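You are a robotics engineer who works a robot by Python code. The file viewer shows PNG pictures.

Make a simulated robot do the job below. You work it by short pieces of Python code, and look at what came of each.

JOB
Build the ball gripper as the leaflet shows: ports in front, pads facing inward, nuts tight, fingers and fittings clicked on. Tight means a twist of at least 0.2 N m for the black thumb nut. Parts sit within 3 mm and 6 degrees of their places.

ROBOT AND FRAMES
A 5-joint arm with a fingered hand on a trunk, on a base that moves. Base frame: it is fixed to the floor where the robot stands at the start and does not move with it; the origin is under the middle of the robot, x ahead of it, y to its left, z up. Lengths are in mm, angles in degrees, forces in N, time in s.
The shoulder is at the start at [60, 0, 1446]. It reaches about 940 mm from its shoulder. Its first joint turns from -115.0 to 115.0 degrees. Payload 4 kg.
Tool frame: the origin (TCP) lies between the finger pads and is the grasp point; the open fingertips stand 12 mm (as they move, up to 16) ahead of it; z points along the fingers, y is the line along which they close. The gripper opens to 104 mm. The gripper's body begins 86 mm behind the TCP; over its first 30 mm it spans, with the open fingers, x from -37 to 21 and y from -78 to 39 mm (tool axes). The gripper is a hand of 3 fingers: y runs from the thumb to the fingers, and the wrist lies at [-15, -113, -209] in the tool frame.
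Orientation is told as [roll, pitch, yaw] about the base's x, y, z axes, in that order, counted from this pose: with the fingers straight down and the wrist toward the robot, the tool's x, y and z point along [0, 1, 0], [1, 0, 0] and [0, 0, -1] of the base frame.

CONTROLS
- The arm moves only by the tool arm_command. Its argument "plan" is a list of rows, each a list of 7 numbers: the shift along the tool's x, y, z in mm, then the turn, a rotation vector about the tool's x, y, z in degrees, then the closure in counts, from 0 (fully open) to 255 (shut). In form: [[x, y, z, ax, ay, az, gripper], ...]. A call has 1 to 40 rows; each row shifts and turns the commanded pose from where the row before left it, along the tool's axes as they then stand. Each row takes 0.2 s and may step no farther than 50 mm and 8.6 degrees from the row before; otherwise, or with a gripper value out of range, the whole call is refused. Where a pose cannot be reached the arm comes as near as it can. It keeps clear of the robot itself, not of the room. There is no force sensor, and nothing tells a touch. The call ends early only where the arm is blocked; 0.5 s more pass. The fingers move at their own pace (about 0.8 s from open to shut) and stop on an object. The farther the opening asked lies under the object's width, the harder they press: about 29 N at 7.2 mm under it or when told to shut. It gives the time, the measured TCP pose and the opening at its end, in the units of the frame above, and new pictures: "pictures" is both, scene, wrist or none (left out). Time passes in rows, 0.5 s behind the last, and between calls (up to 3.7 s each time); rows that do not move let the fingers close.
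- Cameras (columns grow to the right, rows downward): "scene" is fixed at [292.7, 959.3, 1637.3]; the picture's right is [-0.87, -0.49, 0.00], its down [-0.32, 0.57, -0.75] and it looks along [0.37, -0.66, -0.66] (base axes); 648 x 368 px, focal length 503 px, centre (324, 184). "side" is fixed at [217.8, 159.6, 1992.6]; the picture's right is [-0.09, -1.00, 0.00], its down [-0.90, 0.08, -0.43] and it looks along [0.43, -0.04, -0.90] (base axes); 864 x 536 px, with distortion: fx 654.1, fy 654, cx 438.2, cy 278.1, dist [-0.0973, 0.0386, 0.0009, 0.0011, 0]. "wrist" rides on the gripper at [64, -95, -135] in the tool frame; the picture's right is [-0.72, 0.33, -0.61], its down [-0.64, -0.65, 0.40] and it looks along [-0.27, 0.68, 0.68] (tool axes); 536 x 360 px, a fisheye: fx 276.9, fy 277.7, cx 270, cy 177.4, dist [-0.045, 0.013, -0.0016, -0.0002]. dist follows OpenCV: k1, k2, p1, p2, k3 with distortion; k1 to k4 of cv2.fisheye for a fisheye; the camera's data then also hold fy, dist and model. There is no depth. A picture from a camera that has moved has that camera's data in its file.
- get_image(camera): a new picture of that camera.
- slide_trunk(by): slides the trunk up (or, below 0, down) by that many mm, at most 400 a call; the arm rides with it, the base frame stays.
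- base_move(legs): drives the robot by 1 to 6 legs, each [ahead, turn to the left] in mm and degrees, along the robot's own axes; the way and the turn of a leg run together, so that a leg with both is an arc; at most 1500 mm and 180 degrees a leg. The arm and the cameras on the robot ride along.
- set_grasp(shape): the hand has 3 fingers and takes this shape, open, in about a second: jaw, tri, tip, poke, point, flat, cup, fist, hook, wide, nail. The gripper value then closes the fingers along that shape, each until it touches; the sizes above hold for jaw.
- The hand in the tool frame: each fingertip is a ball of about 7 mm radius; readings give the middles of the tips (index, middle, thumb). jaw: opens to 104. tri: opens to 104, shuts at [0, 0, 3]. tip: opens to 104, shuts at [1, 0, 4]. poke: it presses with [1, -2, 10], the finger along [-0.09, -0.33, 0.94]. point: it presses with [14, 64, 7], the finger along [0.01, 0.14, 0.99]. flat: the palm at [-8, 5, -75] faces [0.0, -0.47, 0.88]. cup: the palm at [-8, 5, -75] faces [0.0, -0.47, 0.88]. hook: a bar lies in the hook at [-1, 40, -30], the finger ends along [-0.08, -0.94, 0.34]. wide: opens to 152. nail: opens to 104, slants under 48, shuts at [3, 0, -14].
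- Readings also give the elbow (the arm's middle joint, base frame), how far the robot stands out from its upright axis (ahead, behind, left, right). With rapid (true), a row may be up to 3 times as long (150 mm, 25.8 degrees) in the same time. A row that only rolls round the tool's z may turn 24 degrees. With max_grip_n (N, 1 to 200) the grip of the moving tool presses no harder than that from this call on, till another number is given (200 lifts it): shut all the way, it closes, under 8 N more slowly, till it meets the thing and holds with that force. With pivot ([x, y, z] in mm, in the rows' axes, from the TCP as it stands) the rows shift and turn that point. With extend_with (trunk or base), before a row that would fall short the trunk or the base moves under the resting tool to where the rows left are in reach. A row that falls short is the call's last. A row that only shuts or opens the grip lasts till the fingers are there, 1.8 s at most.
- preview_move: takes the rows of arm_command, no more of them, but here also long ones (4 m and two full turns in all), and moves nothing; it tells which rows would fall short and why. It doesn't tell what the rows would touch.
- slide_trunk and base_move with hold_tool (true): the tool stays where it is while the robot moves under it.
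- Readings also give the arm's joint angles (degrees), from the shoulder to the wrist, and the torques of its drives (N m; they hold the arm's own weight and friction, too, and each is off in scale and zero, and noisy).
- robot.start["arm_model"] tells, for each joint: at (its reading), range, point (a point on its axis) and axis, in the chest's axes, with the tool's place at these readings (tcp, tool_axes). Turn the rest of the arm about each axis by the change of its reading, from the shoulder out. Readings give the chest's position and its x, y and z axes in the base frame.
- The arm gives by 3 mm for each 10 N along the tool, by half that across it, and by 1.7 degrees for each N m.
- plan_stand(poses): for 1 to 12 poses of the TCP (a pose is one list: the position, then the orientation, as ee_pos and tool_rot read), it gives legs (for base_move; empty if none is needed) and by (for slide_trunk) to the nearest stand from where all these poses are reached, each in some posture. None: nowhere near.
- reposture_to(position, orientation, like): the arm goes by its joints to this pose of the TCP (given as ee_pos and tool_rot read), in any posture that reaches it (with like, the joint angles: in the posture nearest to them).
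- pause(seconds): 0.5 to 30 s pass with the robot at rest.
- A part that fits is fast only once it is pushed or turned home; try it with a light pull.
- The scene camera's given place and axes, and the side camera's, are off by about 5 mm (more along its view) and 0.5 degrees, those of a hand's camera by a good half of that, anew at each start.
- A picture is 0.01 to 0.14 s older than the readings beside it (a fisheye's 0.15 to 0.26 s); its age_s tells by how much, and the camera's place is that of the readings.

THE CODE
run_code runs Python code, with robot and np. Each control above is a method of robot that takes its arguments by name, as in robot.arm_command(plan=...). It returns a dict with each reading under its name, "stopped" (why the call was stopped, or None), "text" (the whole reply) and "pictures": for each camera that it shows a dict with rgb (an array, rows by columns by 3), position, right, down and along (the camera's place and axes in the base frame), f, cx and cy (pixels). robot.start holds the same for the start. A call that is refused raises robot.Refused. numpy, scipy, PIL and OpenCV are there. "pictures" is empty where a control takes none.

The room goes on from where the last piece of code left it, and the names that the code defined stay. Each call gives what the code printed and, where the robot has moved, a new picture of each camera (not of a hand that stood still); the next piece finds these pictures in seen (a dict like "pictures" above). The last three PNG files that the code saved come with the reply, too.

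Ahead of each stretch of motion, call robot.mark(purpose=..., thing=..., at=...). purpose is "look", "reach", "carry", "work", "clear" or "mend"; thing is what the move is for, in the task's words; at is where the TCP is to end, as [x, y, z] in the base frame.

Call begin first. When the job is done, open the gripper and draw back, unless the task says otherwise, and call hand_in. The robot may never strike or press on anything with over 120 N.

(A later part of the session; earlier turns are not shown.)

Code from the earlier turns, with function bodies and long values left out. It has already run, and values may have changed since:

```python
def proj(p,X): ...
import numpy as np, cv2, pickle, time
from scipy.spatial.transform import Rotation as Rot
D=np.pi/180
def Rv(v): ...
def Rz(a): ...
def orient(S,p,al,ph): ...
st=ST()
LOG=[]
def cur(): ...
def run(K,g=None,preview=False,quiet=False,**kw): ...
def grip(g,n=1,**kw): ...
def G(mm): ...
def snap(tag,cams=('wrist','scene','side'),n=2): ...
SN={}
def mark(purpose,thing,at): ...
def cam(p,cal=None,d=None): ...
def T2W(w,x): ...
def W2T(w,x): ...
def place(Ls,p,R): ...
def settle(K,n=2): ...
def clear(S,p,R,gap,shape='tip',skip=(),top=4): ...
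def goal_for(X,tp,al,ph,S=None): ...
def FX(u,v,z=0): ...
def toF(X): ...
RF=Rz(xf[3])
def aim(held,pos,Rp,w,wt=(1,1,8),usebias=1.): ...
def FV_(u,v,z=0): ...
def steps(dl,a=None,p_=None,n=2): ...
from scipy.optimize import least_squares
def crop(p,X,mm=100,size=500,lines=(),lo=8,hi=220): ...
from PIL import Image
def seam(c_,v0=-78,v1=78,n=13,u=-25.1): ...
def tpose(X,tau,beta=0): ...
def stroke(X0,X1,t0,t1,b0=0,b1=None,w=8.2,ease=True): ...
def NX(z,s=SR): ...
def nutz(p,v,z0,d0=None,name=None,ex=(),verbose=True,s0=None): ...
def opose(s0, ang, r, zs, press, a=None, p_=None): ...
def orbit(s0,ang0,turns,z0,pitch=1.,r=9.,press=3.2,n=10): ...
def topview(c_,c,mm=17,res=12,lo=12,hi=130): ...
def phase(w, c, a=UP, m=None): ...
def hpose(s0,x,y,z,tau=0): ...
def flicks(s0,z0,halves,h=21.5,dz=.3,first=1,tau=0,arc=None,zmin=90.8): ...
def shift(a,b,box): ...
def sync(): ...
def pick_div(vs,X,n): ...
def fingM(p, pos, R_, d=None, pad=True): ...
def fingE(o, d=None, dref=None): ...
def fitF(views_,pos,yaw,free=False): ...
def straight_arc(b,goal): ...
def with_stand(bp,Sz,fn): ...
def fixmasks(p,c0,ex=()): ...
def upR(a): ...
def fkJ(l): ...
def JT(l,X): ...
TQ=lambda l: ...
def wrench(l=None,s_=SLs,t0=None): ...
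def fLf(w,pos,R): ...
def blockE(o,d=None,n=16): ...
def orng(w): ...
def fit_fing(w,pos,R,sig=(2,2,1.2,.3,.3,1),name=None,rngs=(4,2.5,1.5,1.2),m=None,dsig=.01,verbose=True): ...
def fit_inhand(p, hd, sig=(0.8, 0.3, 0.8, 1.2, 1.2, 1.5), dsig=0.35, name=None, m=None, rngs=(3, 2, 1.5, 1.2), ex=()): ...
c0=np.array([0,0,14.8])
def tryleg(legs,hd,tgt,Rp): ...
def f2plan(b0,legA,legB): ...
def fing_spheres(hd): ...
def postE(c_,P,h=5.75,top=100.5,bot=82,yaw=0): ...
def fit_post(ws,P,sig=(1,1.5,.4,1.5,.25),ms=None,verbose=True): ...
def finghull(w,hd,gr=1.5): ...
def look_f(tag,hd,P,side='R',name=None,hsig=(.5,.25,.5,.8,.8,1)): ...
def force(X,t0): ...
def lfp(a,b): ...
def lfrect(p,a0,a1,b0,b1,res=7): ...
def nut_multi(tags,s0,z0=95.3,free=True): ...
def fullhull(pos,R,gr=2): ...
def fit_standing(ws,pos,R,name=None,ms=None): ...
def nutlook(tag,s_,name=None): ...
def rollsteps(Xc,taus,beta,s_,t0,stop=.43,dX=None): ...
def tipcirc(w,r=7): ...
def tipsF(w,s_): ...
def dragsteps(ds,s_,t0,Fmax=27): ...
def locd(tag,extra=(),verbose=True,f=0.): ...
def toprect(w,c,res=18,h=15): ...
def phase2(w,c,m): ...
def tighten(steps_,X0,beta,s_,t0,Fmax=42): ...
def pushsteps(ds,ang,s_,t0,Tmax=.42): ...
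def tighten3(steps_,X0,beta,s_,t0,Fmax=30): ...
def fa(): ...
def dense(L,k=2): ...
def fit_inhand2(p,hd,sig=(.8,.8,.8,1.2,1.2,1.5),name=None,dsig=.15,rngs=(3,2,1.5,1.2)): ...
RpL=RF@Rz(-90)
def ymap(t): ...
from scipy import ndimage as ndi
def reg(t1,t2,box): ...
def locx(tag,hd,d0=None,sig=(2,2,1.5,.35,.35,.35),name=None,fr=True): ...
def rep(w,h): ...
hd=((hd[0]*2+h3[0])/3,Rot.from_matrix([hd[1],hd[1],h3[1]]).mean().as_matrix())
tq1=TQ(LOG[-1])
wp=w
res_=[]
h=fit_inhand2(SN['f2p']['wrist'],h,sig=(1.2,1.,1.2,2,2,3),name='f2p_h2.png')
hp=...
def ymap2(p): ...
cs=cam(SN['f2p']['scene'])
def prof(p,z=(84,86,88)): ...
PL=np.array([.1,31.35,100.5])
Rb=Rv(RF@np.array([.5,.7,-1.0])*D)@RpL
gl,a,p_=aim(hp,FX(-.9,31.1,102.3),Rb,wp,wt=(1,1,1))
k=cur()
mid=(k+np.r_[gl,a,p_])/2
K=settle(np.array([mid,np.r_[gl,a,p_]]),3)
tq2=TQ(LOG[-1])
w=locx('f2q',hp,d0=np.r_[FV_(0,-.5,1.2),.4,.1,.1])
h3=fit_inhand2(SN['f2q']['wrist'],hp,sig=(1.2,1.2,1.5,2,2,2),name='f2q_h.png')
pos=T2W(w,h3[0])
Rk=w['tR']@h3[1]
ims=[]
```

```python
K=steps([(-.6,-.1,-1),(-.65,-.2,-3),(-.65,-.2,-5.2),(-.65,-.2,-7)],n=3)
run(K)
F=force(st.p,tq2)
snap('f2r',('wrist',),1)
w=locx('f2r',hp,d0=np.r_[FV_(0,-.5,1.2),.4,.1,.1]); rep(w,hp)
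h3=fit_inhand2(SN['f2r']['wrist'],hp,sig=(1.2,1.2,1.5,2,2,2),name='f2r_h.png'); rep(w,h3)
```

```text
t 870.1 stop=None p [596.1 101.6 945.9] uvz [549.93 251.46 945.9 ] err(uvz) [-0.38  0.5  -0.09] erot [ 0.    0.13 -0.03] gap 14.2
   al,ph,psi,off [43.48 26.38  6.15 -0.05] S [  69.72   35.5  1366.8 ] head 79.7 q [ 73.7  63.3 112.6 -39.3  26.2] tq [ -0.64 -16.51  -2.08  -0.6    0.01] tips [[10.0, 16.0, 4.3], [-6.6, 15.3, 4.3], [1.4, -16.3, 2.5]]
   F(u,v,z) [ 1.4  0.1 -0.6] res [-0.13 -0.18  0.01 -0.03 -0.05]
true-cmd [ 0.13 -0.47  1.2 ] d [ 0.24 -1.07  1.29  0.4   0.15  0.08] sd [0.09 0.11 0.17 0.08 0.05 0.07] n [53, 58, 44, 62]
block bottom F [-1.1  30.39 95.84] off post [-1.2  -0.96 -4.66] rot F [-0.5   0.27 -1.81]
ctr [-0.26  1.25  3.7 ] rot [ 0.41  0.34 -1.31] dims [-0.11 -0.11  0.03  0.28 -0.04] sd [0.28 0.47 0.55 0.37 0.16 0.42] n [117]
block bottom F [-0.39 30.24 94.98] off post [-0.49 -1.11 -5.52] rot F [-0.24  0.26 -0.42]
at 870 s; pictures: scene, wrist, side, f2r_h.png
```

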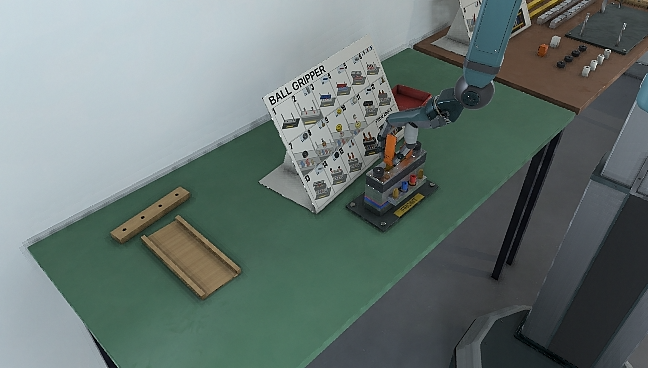

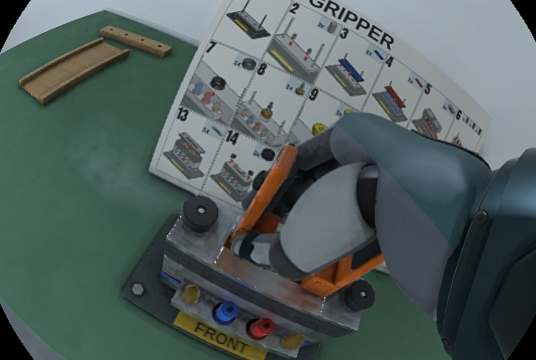

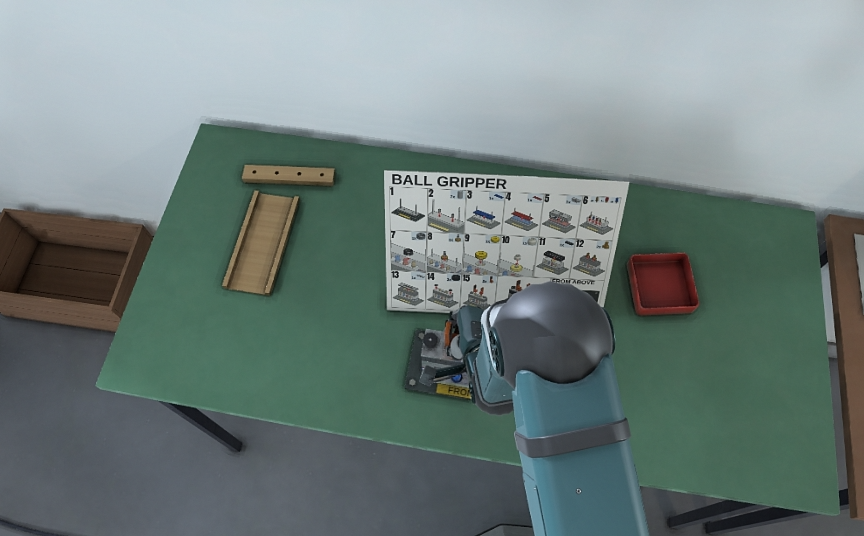

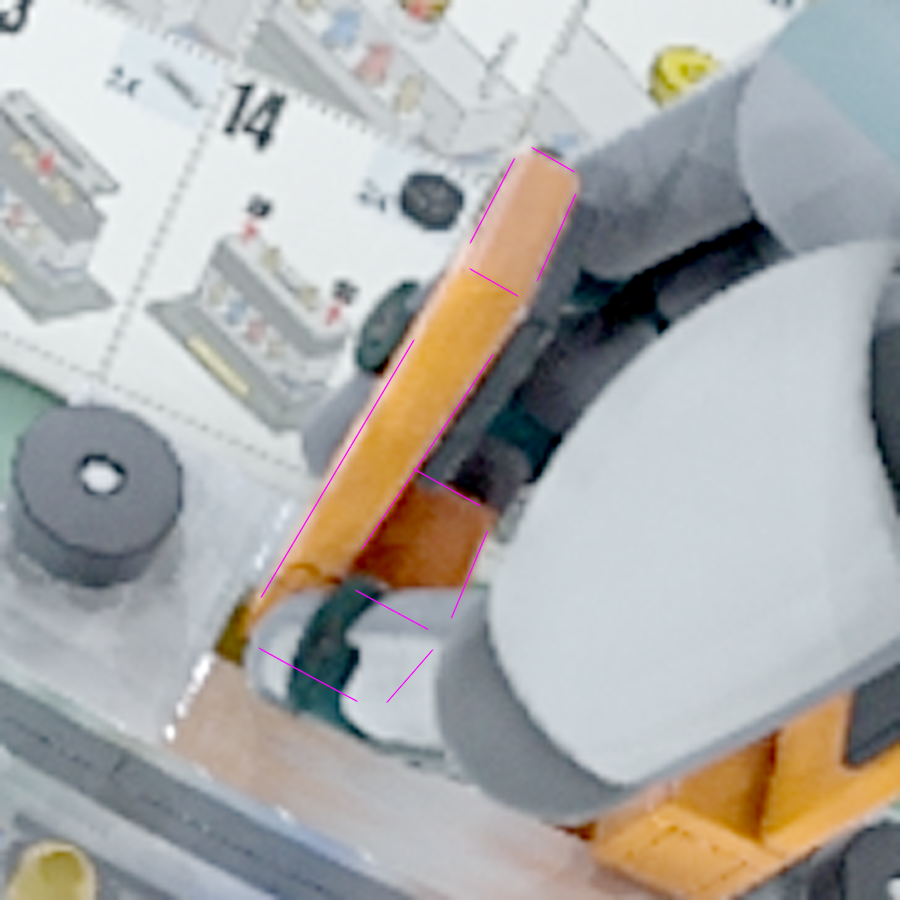

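```python
tq1=TQ(LOG[-1]); pA=st.cp.copy()
K=steps([(0.2,0.1,-4),(0.4,.3,-8.5),(0.4,.4,-13),(0.4,.4,-17),(0.4,.4,-20.5),(0.4,.4,-23.5),(0.4,.4,-26),(0.4,.4,-27.6)],n=3)
run(K)
F=force(st.p,tq1)
snap('f2s',('wrist','side','scene'),1)
w=locx('f2s',hp,d0=np.r_[FV_(0,-1,1.0),.4,.1,.1]); rep(w,hp)
h3=fit_inhand2(SN['f2s']['wrist'],hp,sig=(1.2,1.2,1.5,2,2,2),name='f2s_h.png'); rep(w,h3)
```

```text
t 872.4 stop=None p [596.2 102.4 930.3] uvz [549.82 252.26 930.3 ] err(uvz) [-0.89  0.9  11.91] erot [-0.2  -0.47  0.23] gap 15.6
   al,ph,psi,off [43.97 25.96  6.24 -0.2 ] S [  66.13   34.97 1366.62] head 79.7 q [ 73.5  66.5 110.3 -40.6  26. ] tq [ 2.22 -5.51  1.16  2.28 -0.3 ] tips [[11.3, 11.5, 3.7], [-9.6, 16.4, 3.6], [2.1, -13.1, 2.4]]
   F(u,v,z) [-3.2  3.5 21.3] res [ 0.47  0.5  -0.14  0.12  0.19]
true-cmd [-0.41  2.06 11.17] d [ 0.76  1.   -0.73  0.44  0.27  0.17] sd [0.1  0.09 0.17 0.08 0.06 0.08] n [43, 57, 46, 49]
block bottom F [-1.11 33.27 78.22] off post [ -1.21   1.92 -22.28] rot F [-0.68 -0.21 -1.44]
ctr [-0.19  0.82  4.5 ] rot [ 3.34 -1.06 -0.27] dims [-0.06 -0.04 -0.01 -0.21 -0.01] sd [0.3  0.58 0.58 0.42 0.21 0.56] n [83]
block bottom F [-1.57 33.06 76.62] off post [ -1.67   1.71 -23.88] rot F [-1.88  2.85 -0.2 ]
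at 872 s; pictures: scene, wrist, side, f2s_h.png
```

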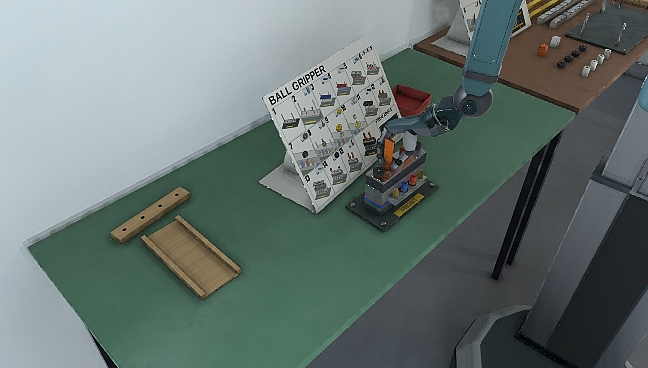

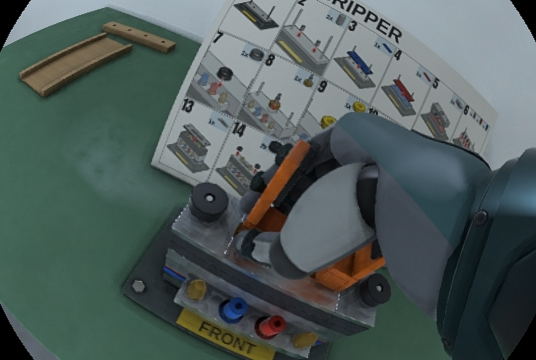

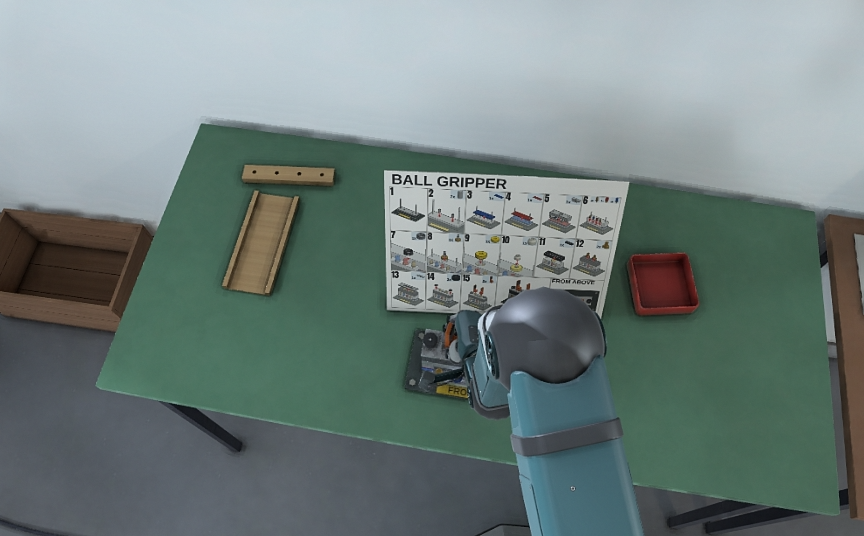

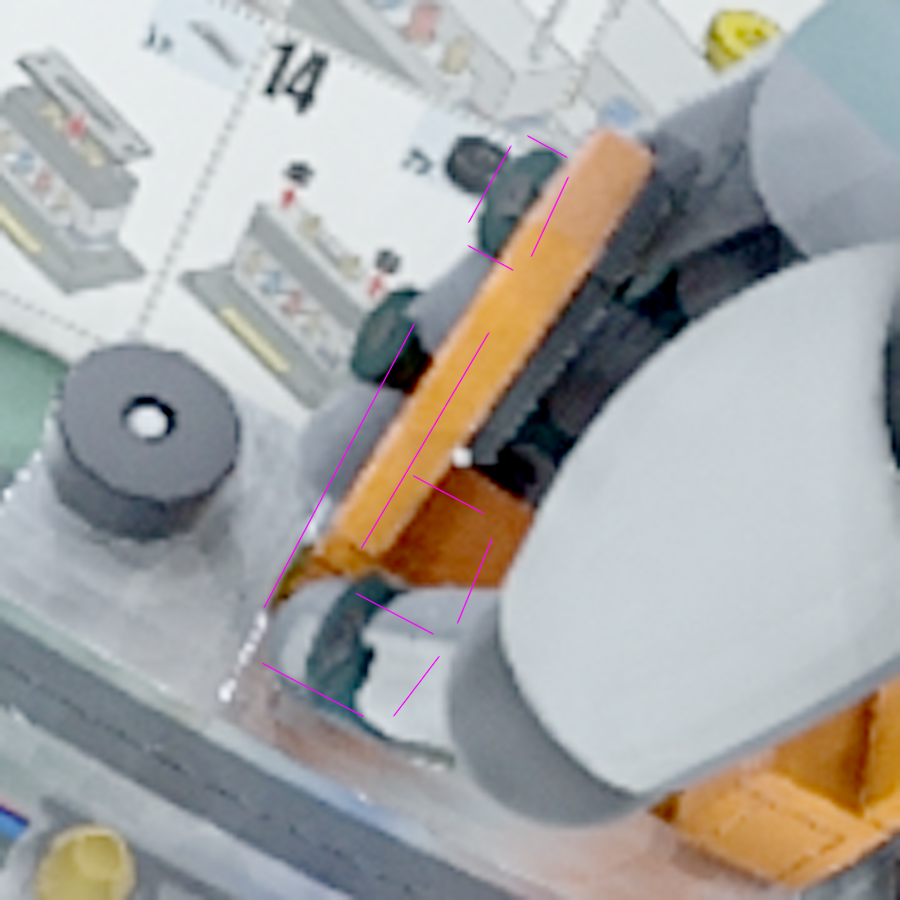

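```python
ws_=w
ims=[crop(ws_,FX(0,25,110),60,900,lo=10,hi=220),crop(cam(SN['f2n']['wrist']),FX(0,25,110),60,900,lo=10,hi=220)]
Image.fromarray(np.hstack(ims)).save('f2s_cmp.png')
ims=[]
for t in('f2s','f2m'):
  r_=[]
  for c in('side','scene'):
    c_=cam(SN[t][c]); pos=FX(0,31 if t=='f2s' else 28,82.5); o=(c_['position']-pos)@RpL
    r_.append(crop(c_,FX(0,30,110),55,600,lines=place(dense(fingE(o)),pos,RpL),lo=10,hi=230))
  ims.append(np.hstack(r_))
Image.fromarray(np.vstack(ims)).save('f2s_fixed.png')
best=[]
for v_ in(28,30,32):
  for ru in(0,3,6):
    for rz in(0,-4):
        pos=FX(0,v_,82); Rk=Rv(RF@np.array([ru,0,rz])*D)@RpL
        h0=(W2T(ws_,pos),ws_['tR'].T@Rk)
        print(v_,ru,rz,end=' '); h=fit_inhand2(SN['f2s']['wrist'],h0,sig=(1.5,1.2,1.5,2,2,3)); rep(ws_,h)
```

```text
28 0 0 ctr [-1.72  0.32 -3.54] rot [ 2.72  0.82 -4.3 ] dims [ 0.02  0.11 -0.03  0.13  0.05] sd [0.26 0.46 0.54 0.32 0.13 0.29] n [107]
block bottom F [-2.05 29.73 83.74] off post [ -2.15  -1.62 -16.76] rot F [0.51 1.27 4.97]
28 0 -4 ctr [-1.73  0.51 -3.44] rot [ 3.87  1.19 -8.11] dims [ 0.02  0.09 -0.03  0.1   0.05] sd [0.27 0.47 0.54 0.33 0.13 0.3 ] n [104]
block bottom F [-1.85 29.77 83.65] off post [ -1.95  -1.58 -16.85] rot F [0.6  1.21 4.96]
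28 3 0 ctr [-6.38  2.55 -1.76] rot [-0.13 -0.89  0.82] dims [-0.02  0.02  0.02 -0.26 -0.03] sd [0.31 0.5  0.58 0.34 0.13 0.39] n [91]
block bottom F [ 0.72 26.3  80.75] off post [  0.62  -5.05 -19.75] rot F [ 2.16  0.09 -0.88]
28 3 -4 ctr [-6.61  4.79  0.64] rot [0.66 0.29 1.9 ] dims [-0.01 -0.23  0.09 -0.14 -0.12] sd [0.3  0.51 0.58 0.36 0.13 0.38] n [91]
block bottom F [ 2.84 27.17 78.55] off post [  2.74  -4.18 -21.95] rot F [ 3.33  1.19 -5.61]
28 6 0 ctr [-4.52  0.34 -4.34] rot [-1.33 -0.06  0.9 ] dims [ 0.    0.13 -0.06 -0.1   0.07] sd [0.33 0.55 0.61 0.34 0.18 0.39] n [64]
block bottom F [-1.38 28.25 83.72] off post [ -1.48  -3.1  -16.78] rot F [ 6.02 -1.05 -1.21]
28 6 -4 ctr [-5.27  0.44 -4.33] rot [-0.88 -0.79 -0.74] dims [-0.    0.13 -0.05 -0.11  0.07] sd [0.32 0.55 0.61 0.35 0.15 0.38] n [69]
block bottom F [-1.22 27.32 83.46] off post [ -1.32  -4.03 -17.04] rot F [ 5.23 -1.08 -3.56]
30 0 0 ctr [-1.05  3.01 -0.4 ] rot [0.67 0.6  4.78] dims [-0.01 -0.14  0.04  0.22 -0.05] sd [0.25 0.43 0.51 0.33 0.1  0.22] n [142]
block bottom F [ 0.57 31.47 81.13] off post [  0.47   0.12 -19.37] rot F [ 0.83  2.12 -4.3 ]
30 0 -4 ctr [-1.08  3.03 -0.34] rot [2.05 0.93 1.07] dims [-0.01 -0.13  0.05  0.24 -0.06] sd [0.25 0.43 0.51 0.33 0.1  0.22] n [142]
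block bottom F [ 0.55 31.47 81.07] off post [  0.45   0.12 -19.43] rot F [ 0.85  2.32 -4.33]
30 3 0 ctr [-1.24  0.69 -2.95] rot [ 2.29  0.13 -3.86] dims [ 0.01  0.07 -0.03  0.09  0.04] sd [0.27 0.46 0.54 0.32 0.15 0.35] n [94]
block bottom F [-1.64 30.97 83.37] off post [ -1.74  -0.38 -17.13] rot F [2.85 1.1  4.35]
30 3 -4 ctr [-0.25  3.1  -0.73] rot [-0.07  2.16  0.43] dims [-0.03 -0.19 -0.01  0.24 -0.01] sd [0.27 0.46 0.56 0.36 0.13 0.34] n [115]
block bottom F [ 1.18 33.23 81.74] off post [  1.08   1.88 -18.76] rot F [ 5.18  0.16 -4.3 ]
30 6 0 ctr [-2.17  2.84 -0.59] rot [ 0.42  0.96 -3.08] dims [ 0.01 -0.07  0.03  0.05 -0.04] sd [0.29 0.48 0.59 0.32 0.17 0.41] n [93]
block bottom F [ 1.02 31.86 81.05] off post [  0.92   0.51 -19.45] rot F [ 6.78 -0.38  3.13]
30 6 -4 ctr [-2.6   2.85 -0.83] rot [ 0.72  0.51 -5.01] dims [ 0.01 -0.1   0.04  0.15 -0.05] sd [0.29 0.49 0.58 0.31 0.15 0.39] n [99]
block bottom F [ 1.11 31.25 81.13] off post [  1.01  -0.1  -19.37] rot F [ 6.24 -0.59  1.05]
32 0 0 ctr [-1.01  3.02 -0.39] rot [0.66 0.61 4.79] dims [-0.05 -0.14  0.04  0.23 -0.05] sd [0.25 0.43 0.51 0.33 0.1  0.22] n [141]
block bottom F [ 0.58 31.52 81.13] off post [  0.48   0.17 -19.37] rot F [ 0.84  2.12 -4.3 ]
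32 0 -4 ctr [-1.53  3.16 -0.31] rot [1.46 0.49 2.73] dims [-0.12 -0.09  0.05  0.22 -0.06] sd [0.28 0.44 0.51 0.35 0.17 0.42] n [113]
block bottom F [ 0.71 30.98 80.91] off post [  0.61  -0.37 -19.59] rot F [ 0.52  2.26 -6.11]
32 3 0 ctr [-0.7   2.75 -0.71] rot [ 0.4  -2.02  4.7 ] dims [ 0.03 -0.14  0.04  0.21 -0.04] sd [0.25 0.43 0.51 0.33 0.1  0.23] n [154]
block bottom F [ 0.41 31.81 81.52] off post [  0.31   0.46 -18.98] rot F [ 1.22  1.69 -4.51]
32 3 -4 ctr [-1.01  2.97 -0.43] rot [ 2.12 -2.04  0.89] dims [-0.01 -0.14  0.05  0.23 -0.05] sd [0.25 0.43 0.51 0.34 0.1  0.23] n [142]
block bottom F [ 0.51 31.52 81.17] off post [  0.41   0.17 -19.33] rot F [ 0.87  2.18 -4.37]
32 6 0 ctr [-0.61  1.94 -1.21] rot [ 0.71  0.85 -4.09] dims [ 0.01  0.05  0.01 -0.   -0.01] sd [0.28 0.48 0.6  0.31 0.14 0.37] n [104]
block bottom F [ 0.02 33.1  82.06] off post [ -0.08   1.75 -18.44] rot F [ 6.61 -0.36  4.18]
32 6 -4 ctr [-1.47  4.77  1.17] rot [-1.14  1.38  3.44] dims [-0.05 -0.13  0.04 -0.07 -0.09] sd [0.29 0.48 0.6  0.37 0.13 0.36] n [112]
block bottom F [ 3.13 33.3  79.73] off post [  3.03   1.95 -20.77] rot F [ 7.59 -0.13 -7.54]
at 872 s; pictures: f2s_cmp.png, f2s_fixed.png
```

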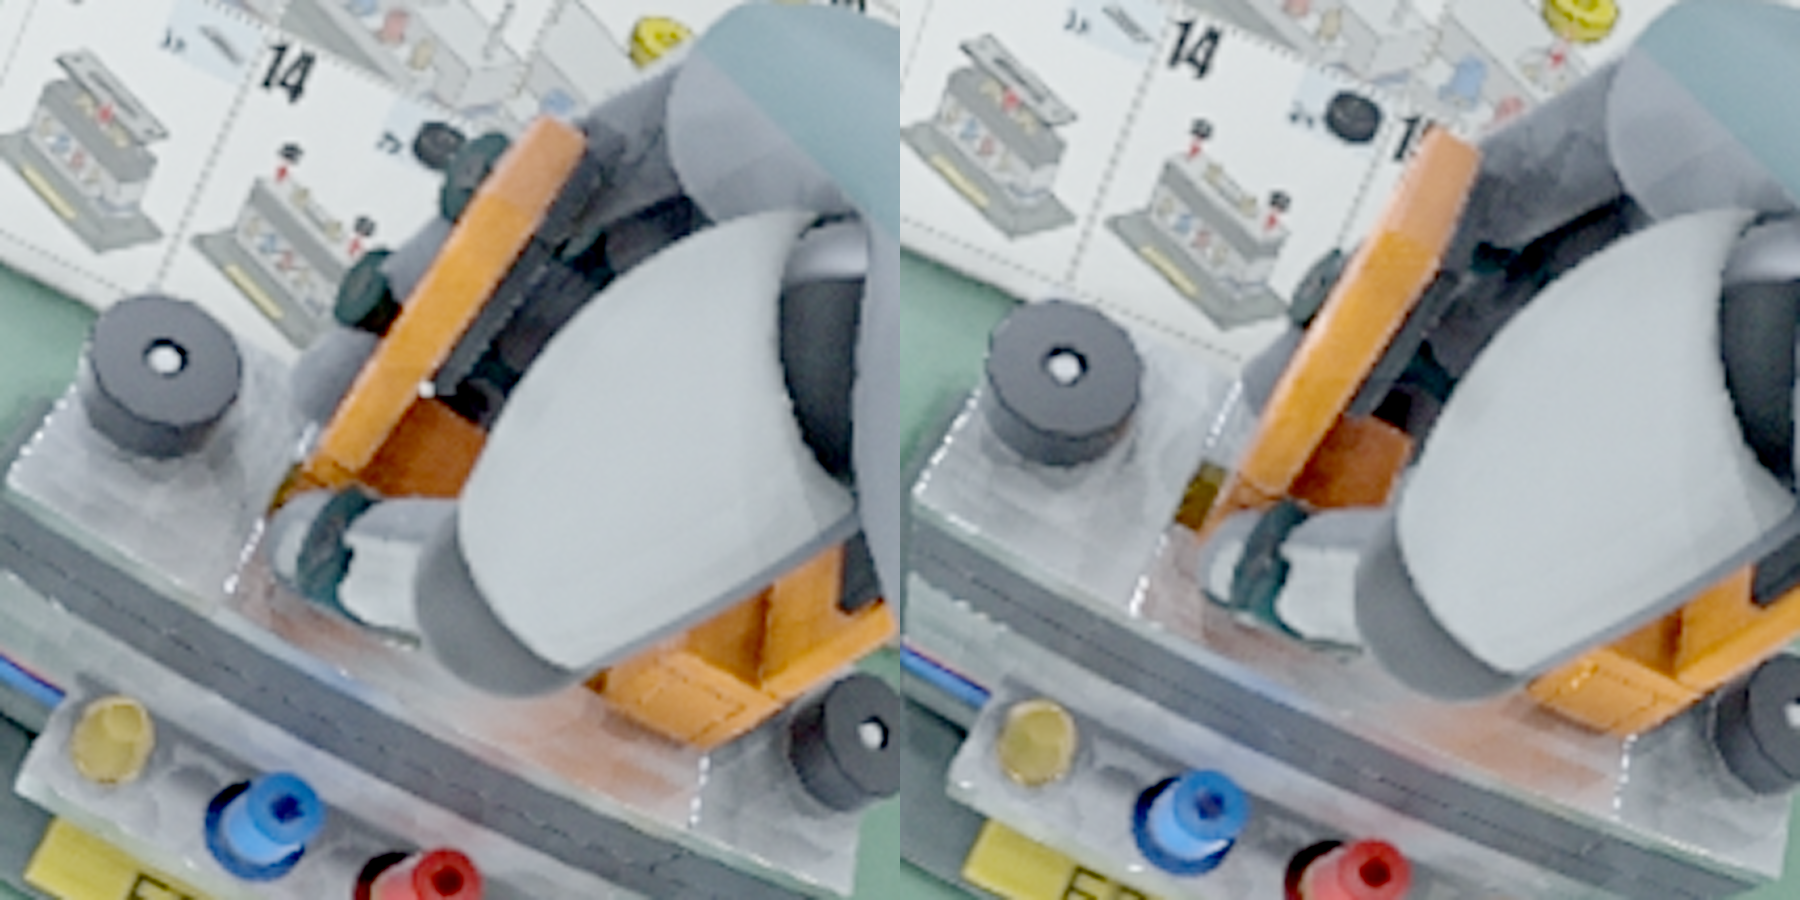

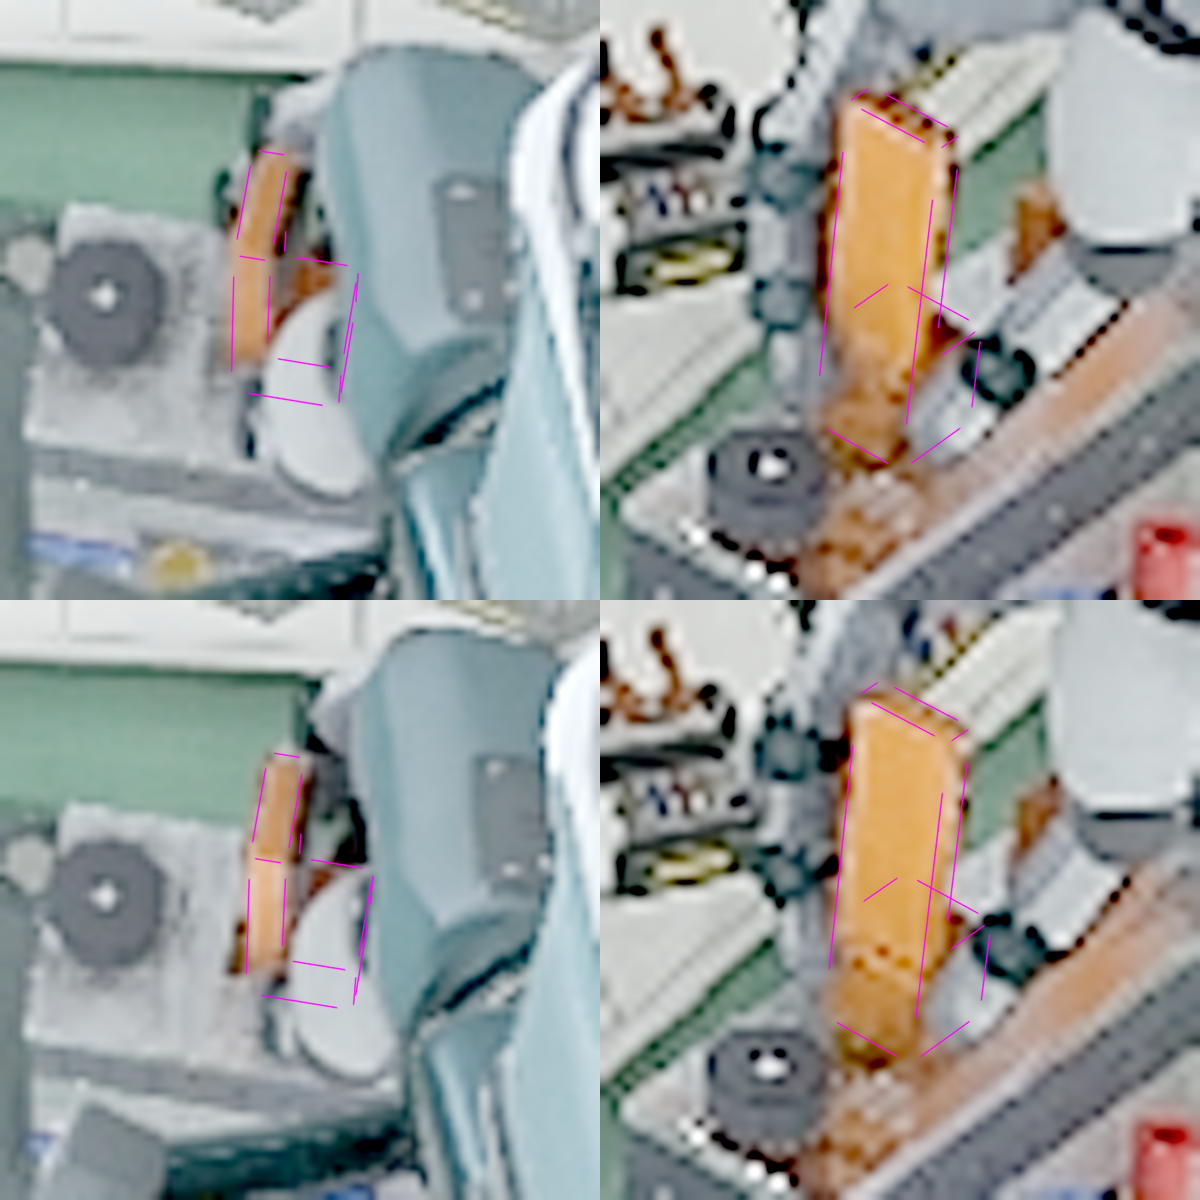

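```python
k=cur(); a,p_=42.6,27.6
Cb=FX(.2,31.4,81.3+14.8); TP2=np.array([.3,.5,3.5])
gl=goal_for(Cb,TP2,a,p_,st.S)-FV_(.2,.2,1.1)
print('to',toF(gl)-toF(st.cp))
K=np.array([np.r_[st.cp+FV_(0,0,5.5),k[3],k[4]],np.r_[st.cp+FV_(0,0,10.3),k[3],k[4]],np.r_[st.cp+FV_(0,0,10.6),k[3],k[4]],np.r_[st.cp+FV_(0,0,10.8),k[3],k[4]],
  np.r_[(st.cp+FV_(0,0,10.8)+gl)/2,(k[3]+a)/2,(k[4]+p_)/2],np.r_[gl,a,p_],np.r_[gl,a,p_],np.r_[gl,a,p_]])
gs=[255,255,G(30),G(30),G(30),G(30),G(30),G(30)]
print(G(30),st.g)
mark('mend','orange finger',gl)
run(K,g=gs)
tq3=TQ(LOG[-1]); force(st.p,tq1)
snap('f2t',('wrist','side','scene'),2)
w=locx('f2t',hp,d0=np.r_[FV_(0,-.3,1.0),.4,.1,.1])
for rz in(0,-2.5):
    pos=FX(.2,31.4,81.3); Rk=Rv(RF@np.array([0,0,rz])*D)@RpL
    h0=(W2T(w,pos),w['tR'].T@Rk)
    h=fit_inhand2(SN['f2t']['wrist'],h0,sig=(1.2,1.,1.2,2,2,3),name='f2t_h.png'); rep(w,h)
```

```text
to [ 0.85 -0.44 13.7 ]
181.4423076923077 255
t 874.9 stop=None p [598.  102.3 933.1] uvz [551.59 252.63 933.1 ] err(uvz) [0.03 1.71 1.01] erot [ 0.21  0.06 -0.03] gap 31.3
   al,ph,psi,off [42.62 27.85  5.97  0.07] S [  69.17   36.4  1367.2 ] head 79.7 q [ 73.8  65.4 110.6 -38.7  27.8] tq [ -0.4  -16.55  -2.57  -0.81   0.  ] tips [[7.7, 21.7, 3.8], [-8.9, 21.2, 4.0], [1.2, -23.0, 2.5]]
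   F(u,v,z) [-1.5 -0.1  0.6] res [-0.04  0.23  0.13 -0.04 -0.02]
true-cmd [-0.27  0.58  1.24] d [-0.58 -1.01  0.24  0.44  0.23 -0.  ] sd [0.09 0.1  0.18 0.08 0.06 0.07] n [43, 60, 43, 51]
ctr [-0.68  0.93  2.12] rot [-0.11  0.62  4.88] dims [ 0.02 -0.02 -0.01  0.14  0.03] sd [0.24 0.4  0.51 0.32 0.08 0.22] n [165]
block bottom F [-0.28 30.65 82.46] off post [ -0.38  -0.7  -18.04] rot F [ 0.78  1.46 -4.63]
ctr [-0.65  0.9   2.05] rot [0.55 0.72 2.5 ] dims [ 0.01 -0.03 -0.02  0.13  0.04] sd [0.24 0.4  0.51 0.32 0.08 0.22] n [166]
block bottom F [-0.28 30.65 82.54] off post [ -0.38  -0.7  -17.96] rot F [ 0.78  1.33 -4.67]
at 875 s; pictures: scene, wrist, side, f2t_h.png
```

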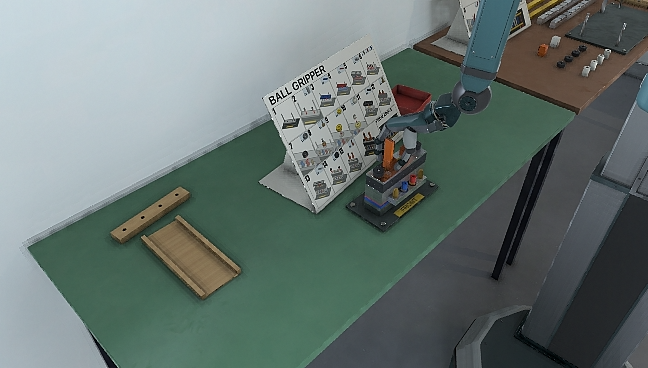

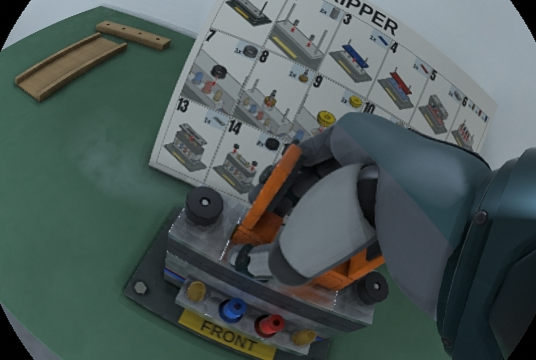

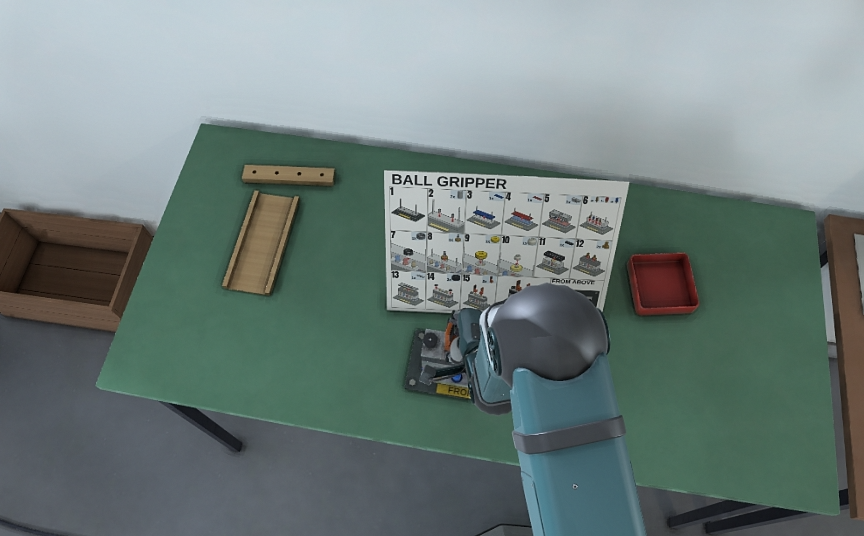

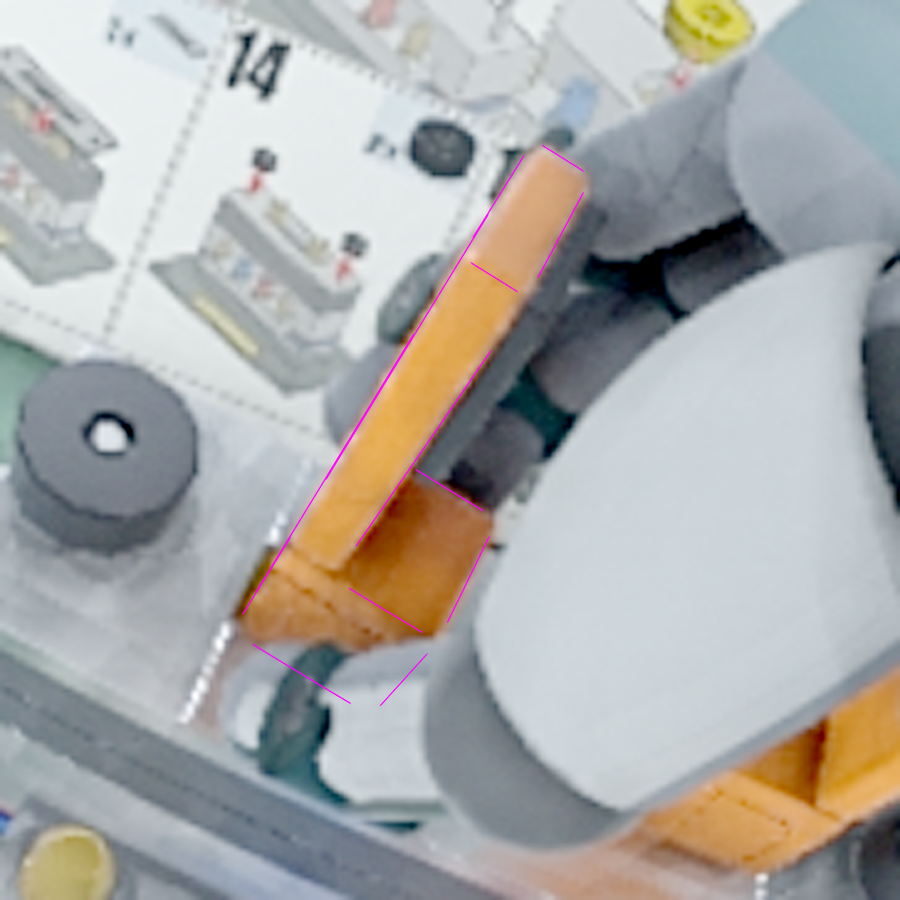

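```python
hs=h; wt_=w
d=st.cR@np.array([-.97,.3,-1.1]); print(RF.T@d)
k=cur(); K=np.array([np.r_[st.cp+d*.6,k[3],k[4]],np.r_[st.cp+d,k[3],k[4]]])
mark('work','orange finger',st.cp+d)
run(K,g=[G(27),G(24)],quiet=True)
grip(255,max_grip_n=12)
tq3=TQ(LOG[-1]); pA=st.cp.copy()
snap('f2u',('wrist','side','scene'),2)
w=locx('f2u',hp,d0=np.r_[FV_(0,-.3,1.0),.4,.1,.1])
h0=(W2T(w,T2W(wt_,hs[0])),w['tR'].T@wt_['tR']@hs[1])
hu=fit_inhand2(SN['f2u']['wrist'],h0,sig=(1.,1.,1.,1.5,1.5,3),name='f2u_h.png'); rep(w,hu); wu=w
```

```text
[ 0.25 -1.27  0.75]
t 876.5 stop=None p [596.8 100.1 932.5] uvz [550.99 250.19 932.5 ] err(uvz) [-0.82  0.54 -0.34] erot [ 0.03 -0.13  0.01] gap 21.9
   al,ph,psi,off [42.73 27.65  5.83 -0.09] S [  68.97   36.34 1367.2 ] head 79.7 q [ 73.9  65.3 110.7 -38.7  27.7] tq [ -0.32 -17.23  -2.64  -0.81   0.05] tips [[7.8, 16.7, 3.0], [-9.2, 16.0, 3.0], [-0.4, -15.7, 2.7]]
true-cmd [-0.44  0.29  1.23] d [ 0.29 -0.33  1.57  0.42  0.09  0.17] sd [0.09 0.1  0.18 0.08 0.06 0.07] n [55, 61, 45, 50]
ctr [0.22 0.92 2.96] rot [ 0.51 -0.01 -0.9 ] dims [-0.11  0.03 -0.01  0.14  0.  ] sd [0.24 0.4  0.48 0.32 0.15 0.39] n [122]
block bottom F [-0.19 30.19 82.7 ] off post [ -0.29  -1.16 -17.8 ] rot F [ 0.71  1.54 -3.65]
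at 876 s; pictures: scene, wrist, side, f2u_h.png
```

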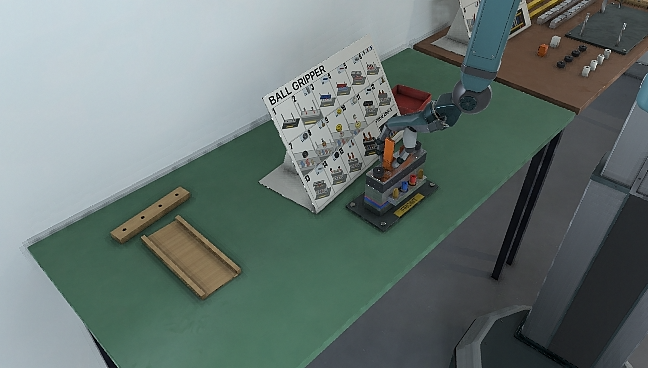

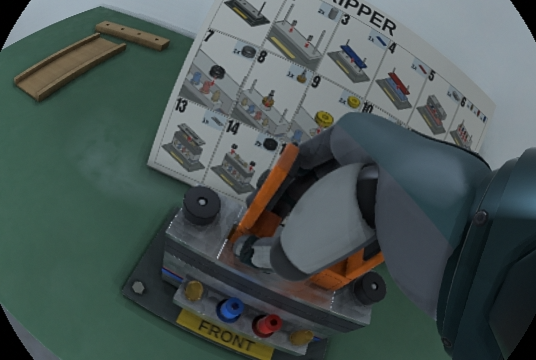

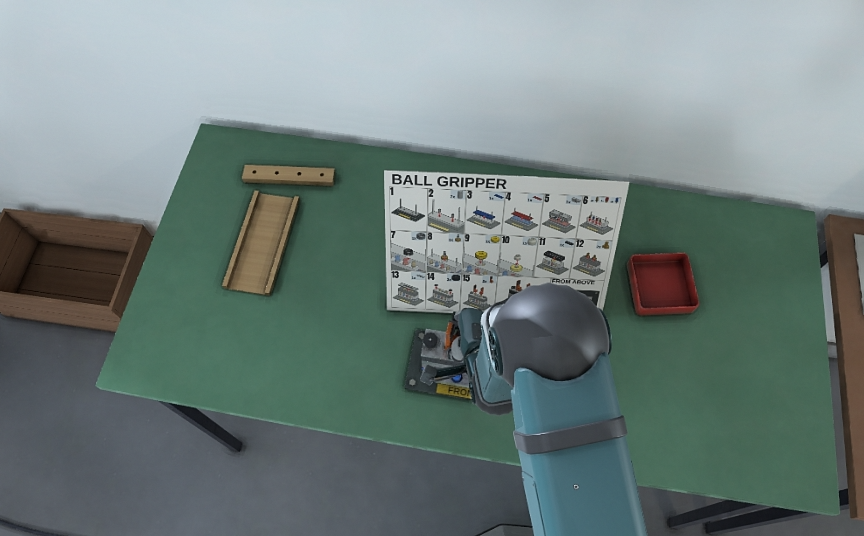

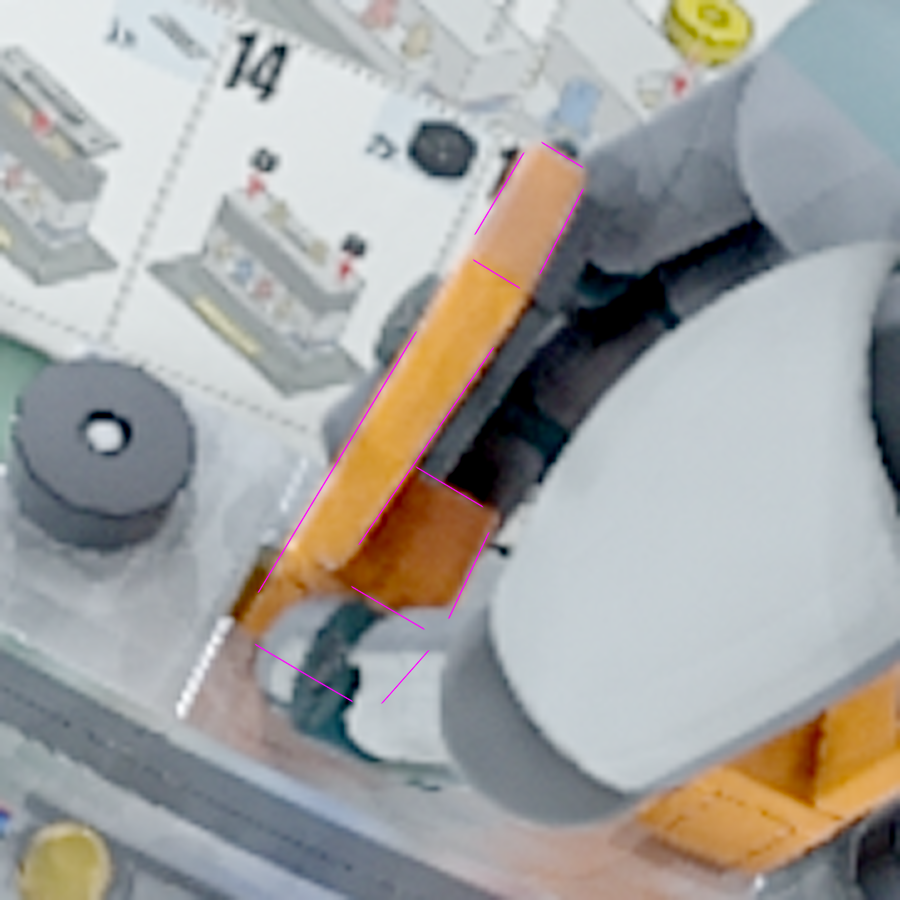

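```python
K=steps([(0,0,1.6),(0,0,3.2)],n=3)
run(K)
F=force(st.p,tq3)
snap('f2v',('wrist','side','scene'),2)
w=locx('f2v',hp,d0=np.r_[FV_(0,-.3,1.0),.4,.1,.1]); rep(w,hu)
hv=fit_inhand2(SN['f2v']['wrist'],hu,sig=(1.2,1.2,1.5,1.5,1.5,3),name='f2v_h.png'); rep(w,hv); wv=w
def regc(c,t1,t2,X,h=(6,6)):
    c_=cam(SN[t1][c]); q=proj(c_,X)[0].round().astype(int)
    def om(p):
        I=np.asarray(p['rgb'],np.float32); return (I[...,0]-I[...,2])/(I.mean(2)+20)
    A=om(SN[t1][c]); B=om(SN[t2][c]); yy,xx=np.mgrid[q[1]-h[1]:q[1]+h[1]+1,q[0]-h[0]:q[0]+h[0]+1]
    f=lambda x:(x[2]*ndi.map_coordinates(B,[yy+x[1],xx+x[0]],order=3)+x[3]-A[yy,xx]).ravel()
    x=least_squares(f,[0.1,0.1,1,0]).x; print(c,t1,t2,'shift px',x[:2].round(2),'per mm z',(proj(c_,X+[0,0,1])-proj(c_,X))[0].round(2),'per mm v',(proj(c_,X+FV_(0,1,0))-proj(c_,X))[0].round(2))
regc('scene','f2u','f2v',FX(0,38,158),(7,5)); regc('scene','f2t','f2u',FX(0,38,158),(7,5)); regc('scene','f2s','f2t',FX(0,38,158),(7,5))
```

```text
t 877.6 stop=None p [598.4 100.4 934.7] uvz [552.46 250.89 934.7 ] err(uvz) [ 0.65  1.24 -1.34] erot [-0.07  0.08  0.  ] gap 20.1
   al,ph,psi,off [42.51 27.66  5.86 -0.13] S [  69.27   36.42 1367.2 ] head 79.7 q [ 73.9  65.1 110.8 -38.5  27.7] tq [ -0.26 -19.29  -4.49  -1.59   0.14] tips [[9.8, 16.4, 4.0], [-9.2, 16.0, 3.0], [-0.4, -15.7, 2.7]]
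   F(u,v,z) [-2.7 -1.  -1.6] res [-0.01  0.03  0.03 -0.01 -0.01]
true-cmd [-0.04  0.65 -0.56] d [-0.82 -0.4   0.78  0.46 -0.08  0.25] sd [0.09 0.1  0.17 0.08 0.05 0.07] n [56, 60, 44, 52]
block bottom F [ 0.2  30.54 84.1 ] off post [  0.1   -0.81 -16.4 ] rot F [ 0.69  1.58 -3.57]
ctr [-0.33  0.76  3.69] rot [-0.03 -0.2  -0.07] dims [-0.09 -0.02 -0.02  0.09 -0.01] sd [0.25 0.44 0.54 0.31 0.08 0.22] n [156]
block bottom F [ 0.08 30.19 83.23] off post [ -0.02  -1.16 -17.27] rot F [ 0.49  1.53 -3.53]
scene f2u f2v shift px [-0.03  0.14] per mm z [ 0.04 -0.37] per mm v [-0.29  0.19]
scene f2t f2u shift px [0.03 0.04] per mm z [ 0.04 -0.37] per mm v [-0.29  0.19]
scene f2s f2t shift px [0.12 0.02] per mm z [ 0.04 -0.37] per mm v [-0.29  0.19]
at 878 s; pictures: scene, wrist, side, f2v_h.png
```

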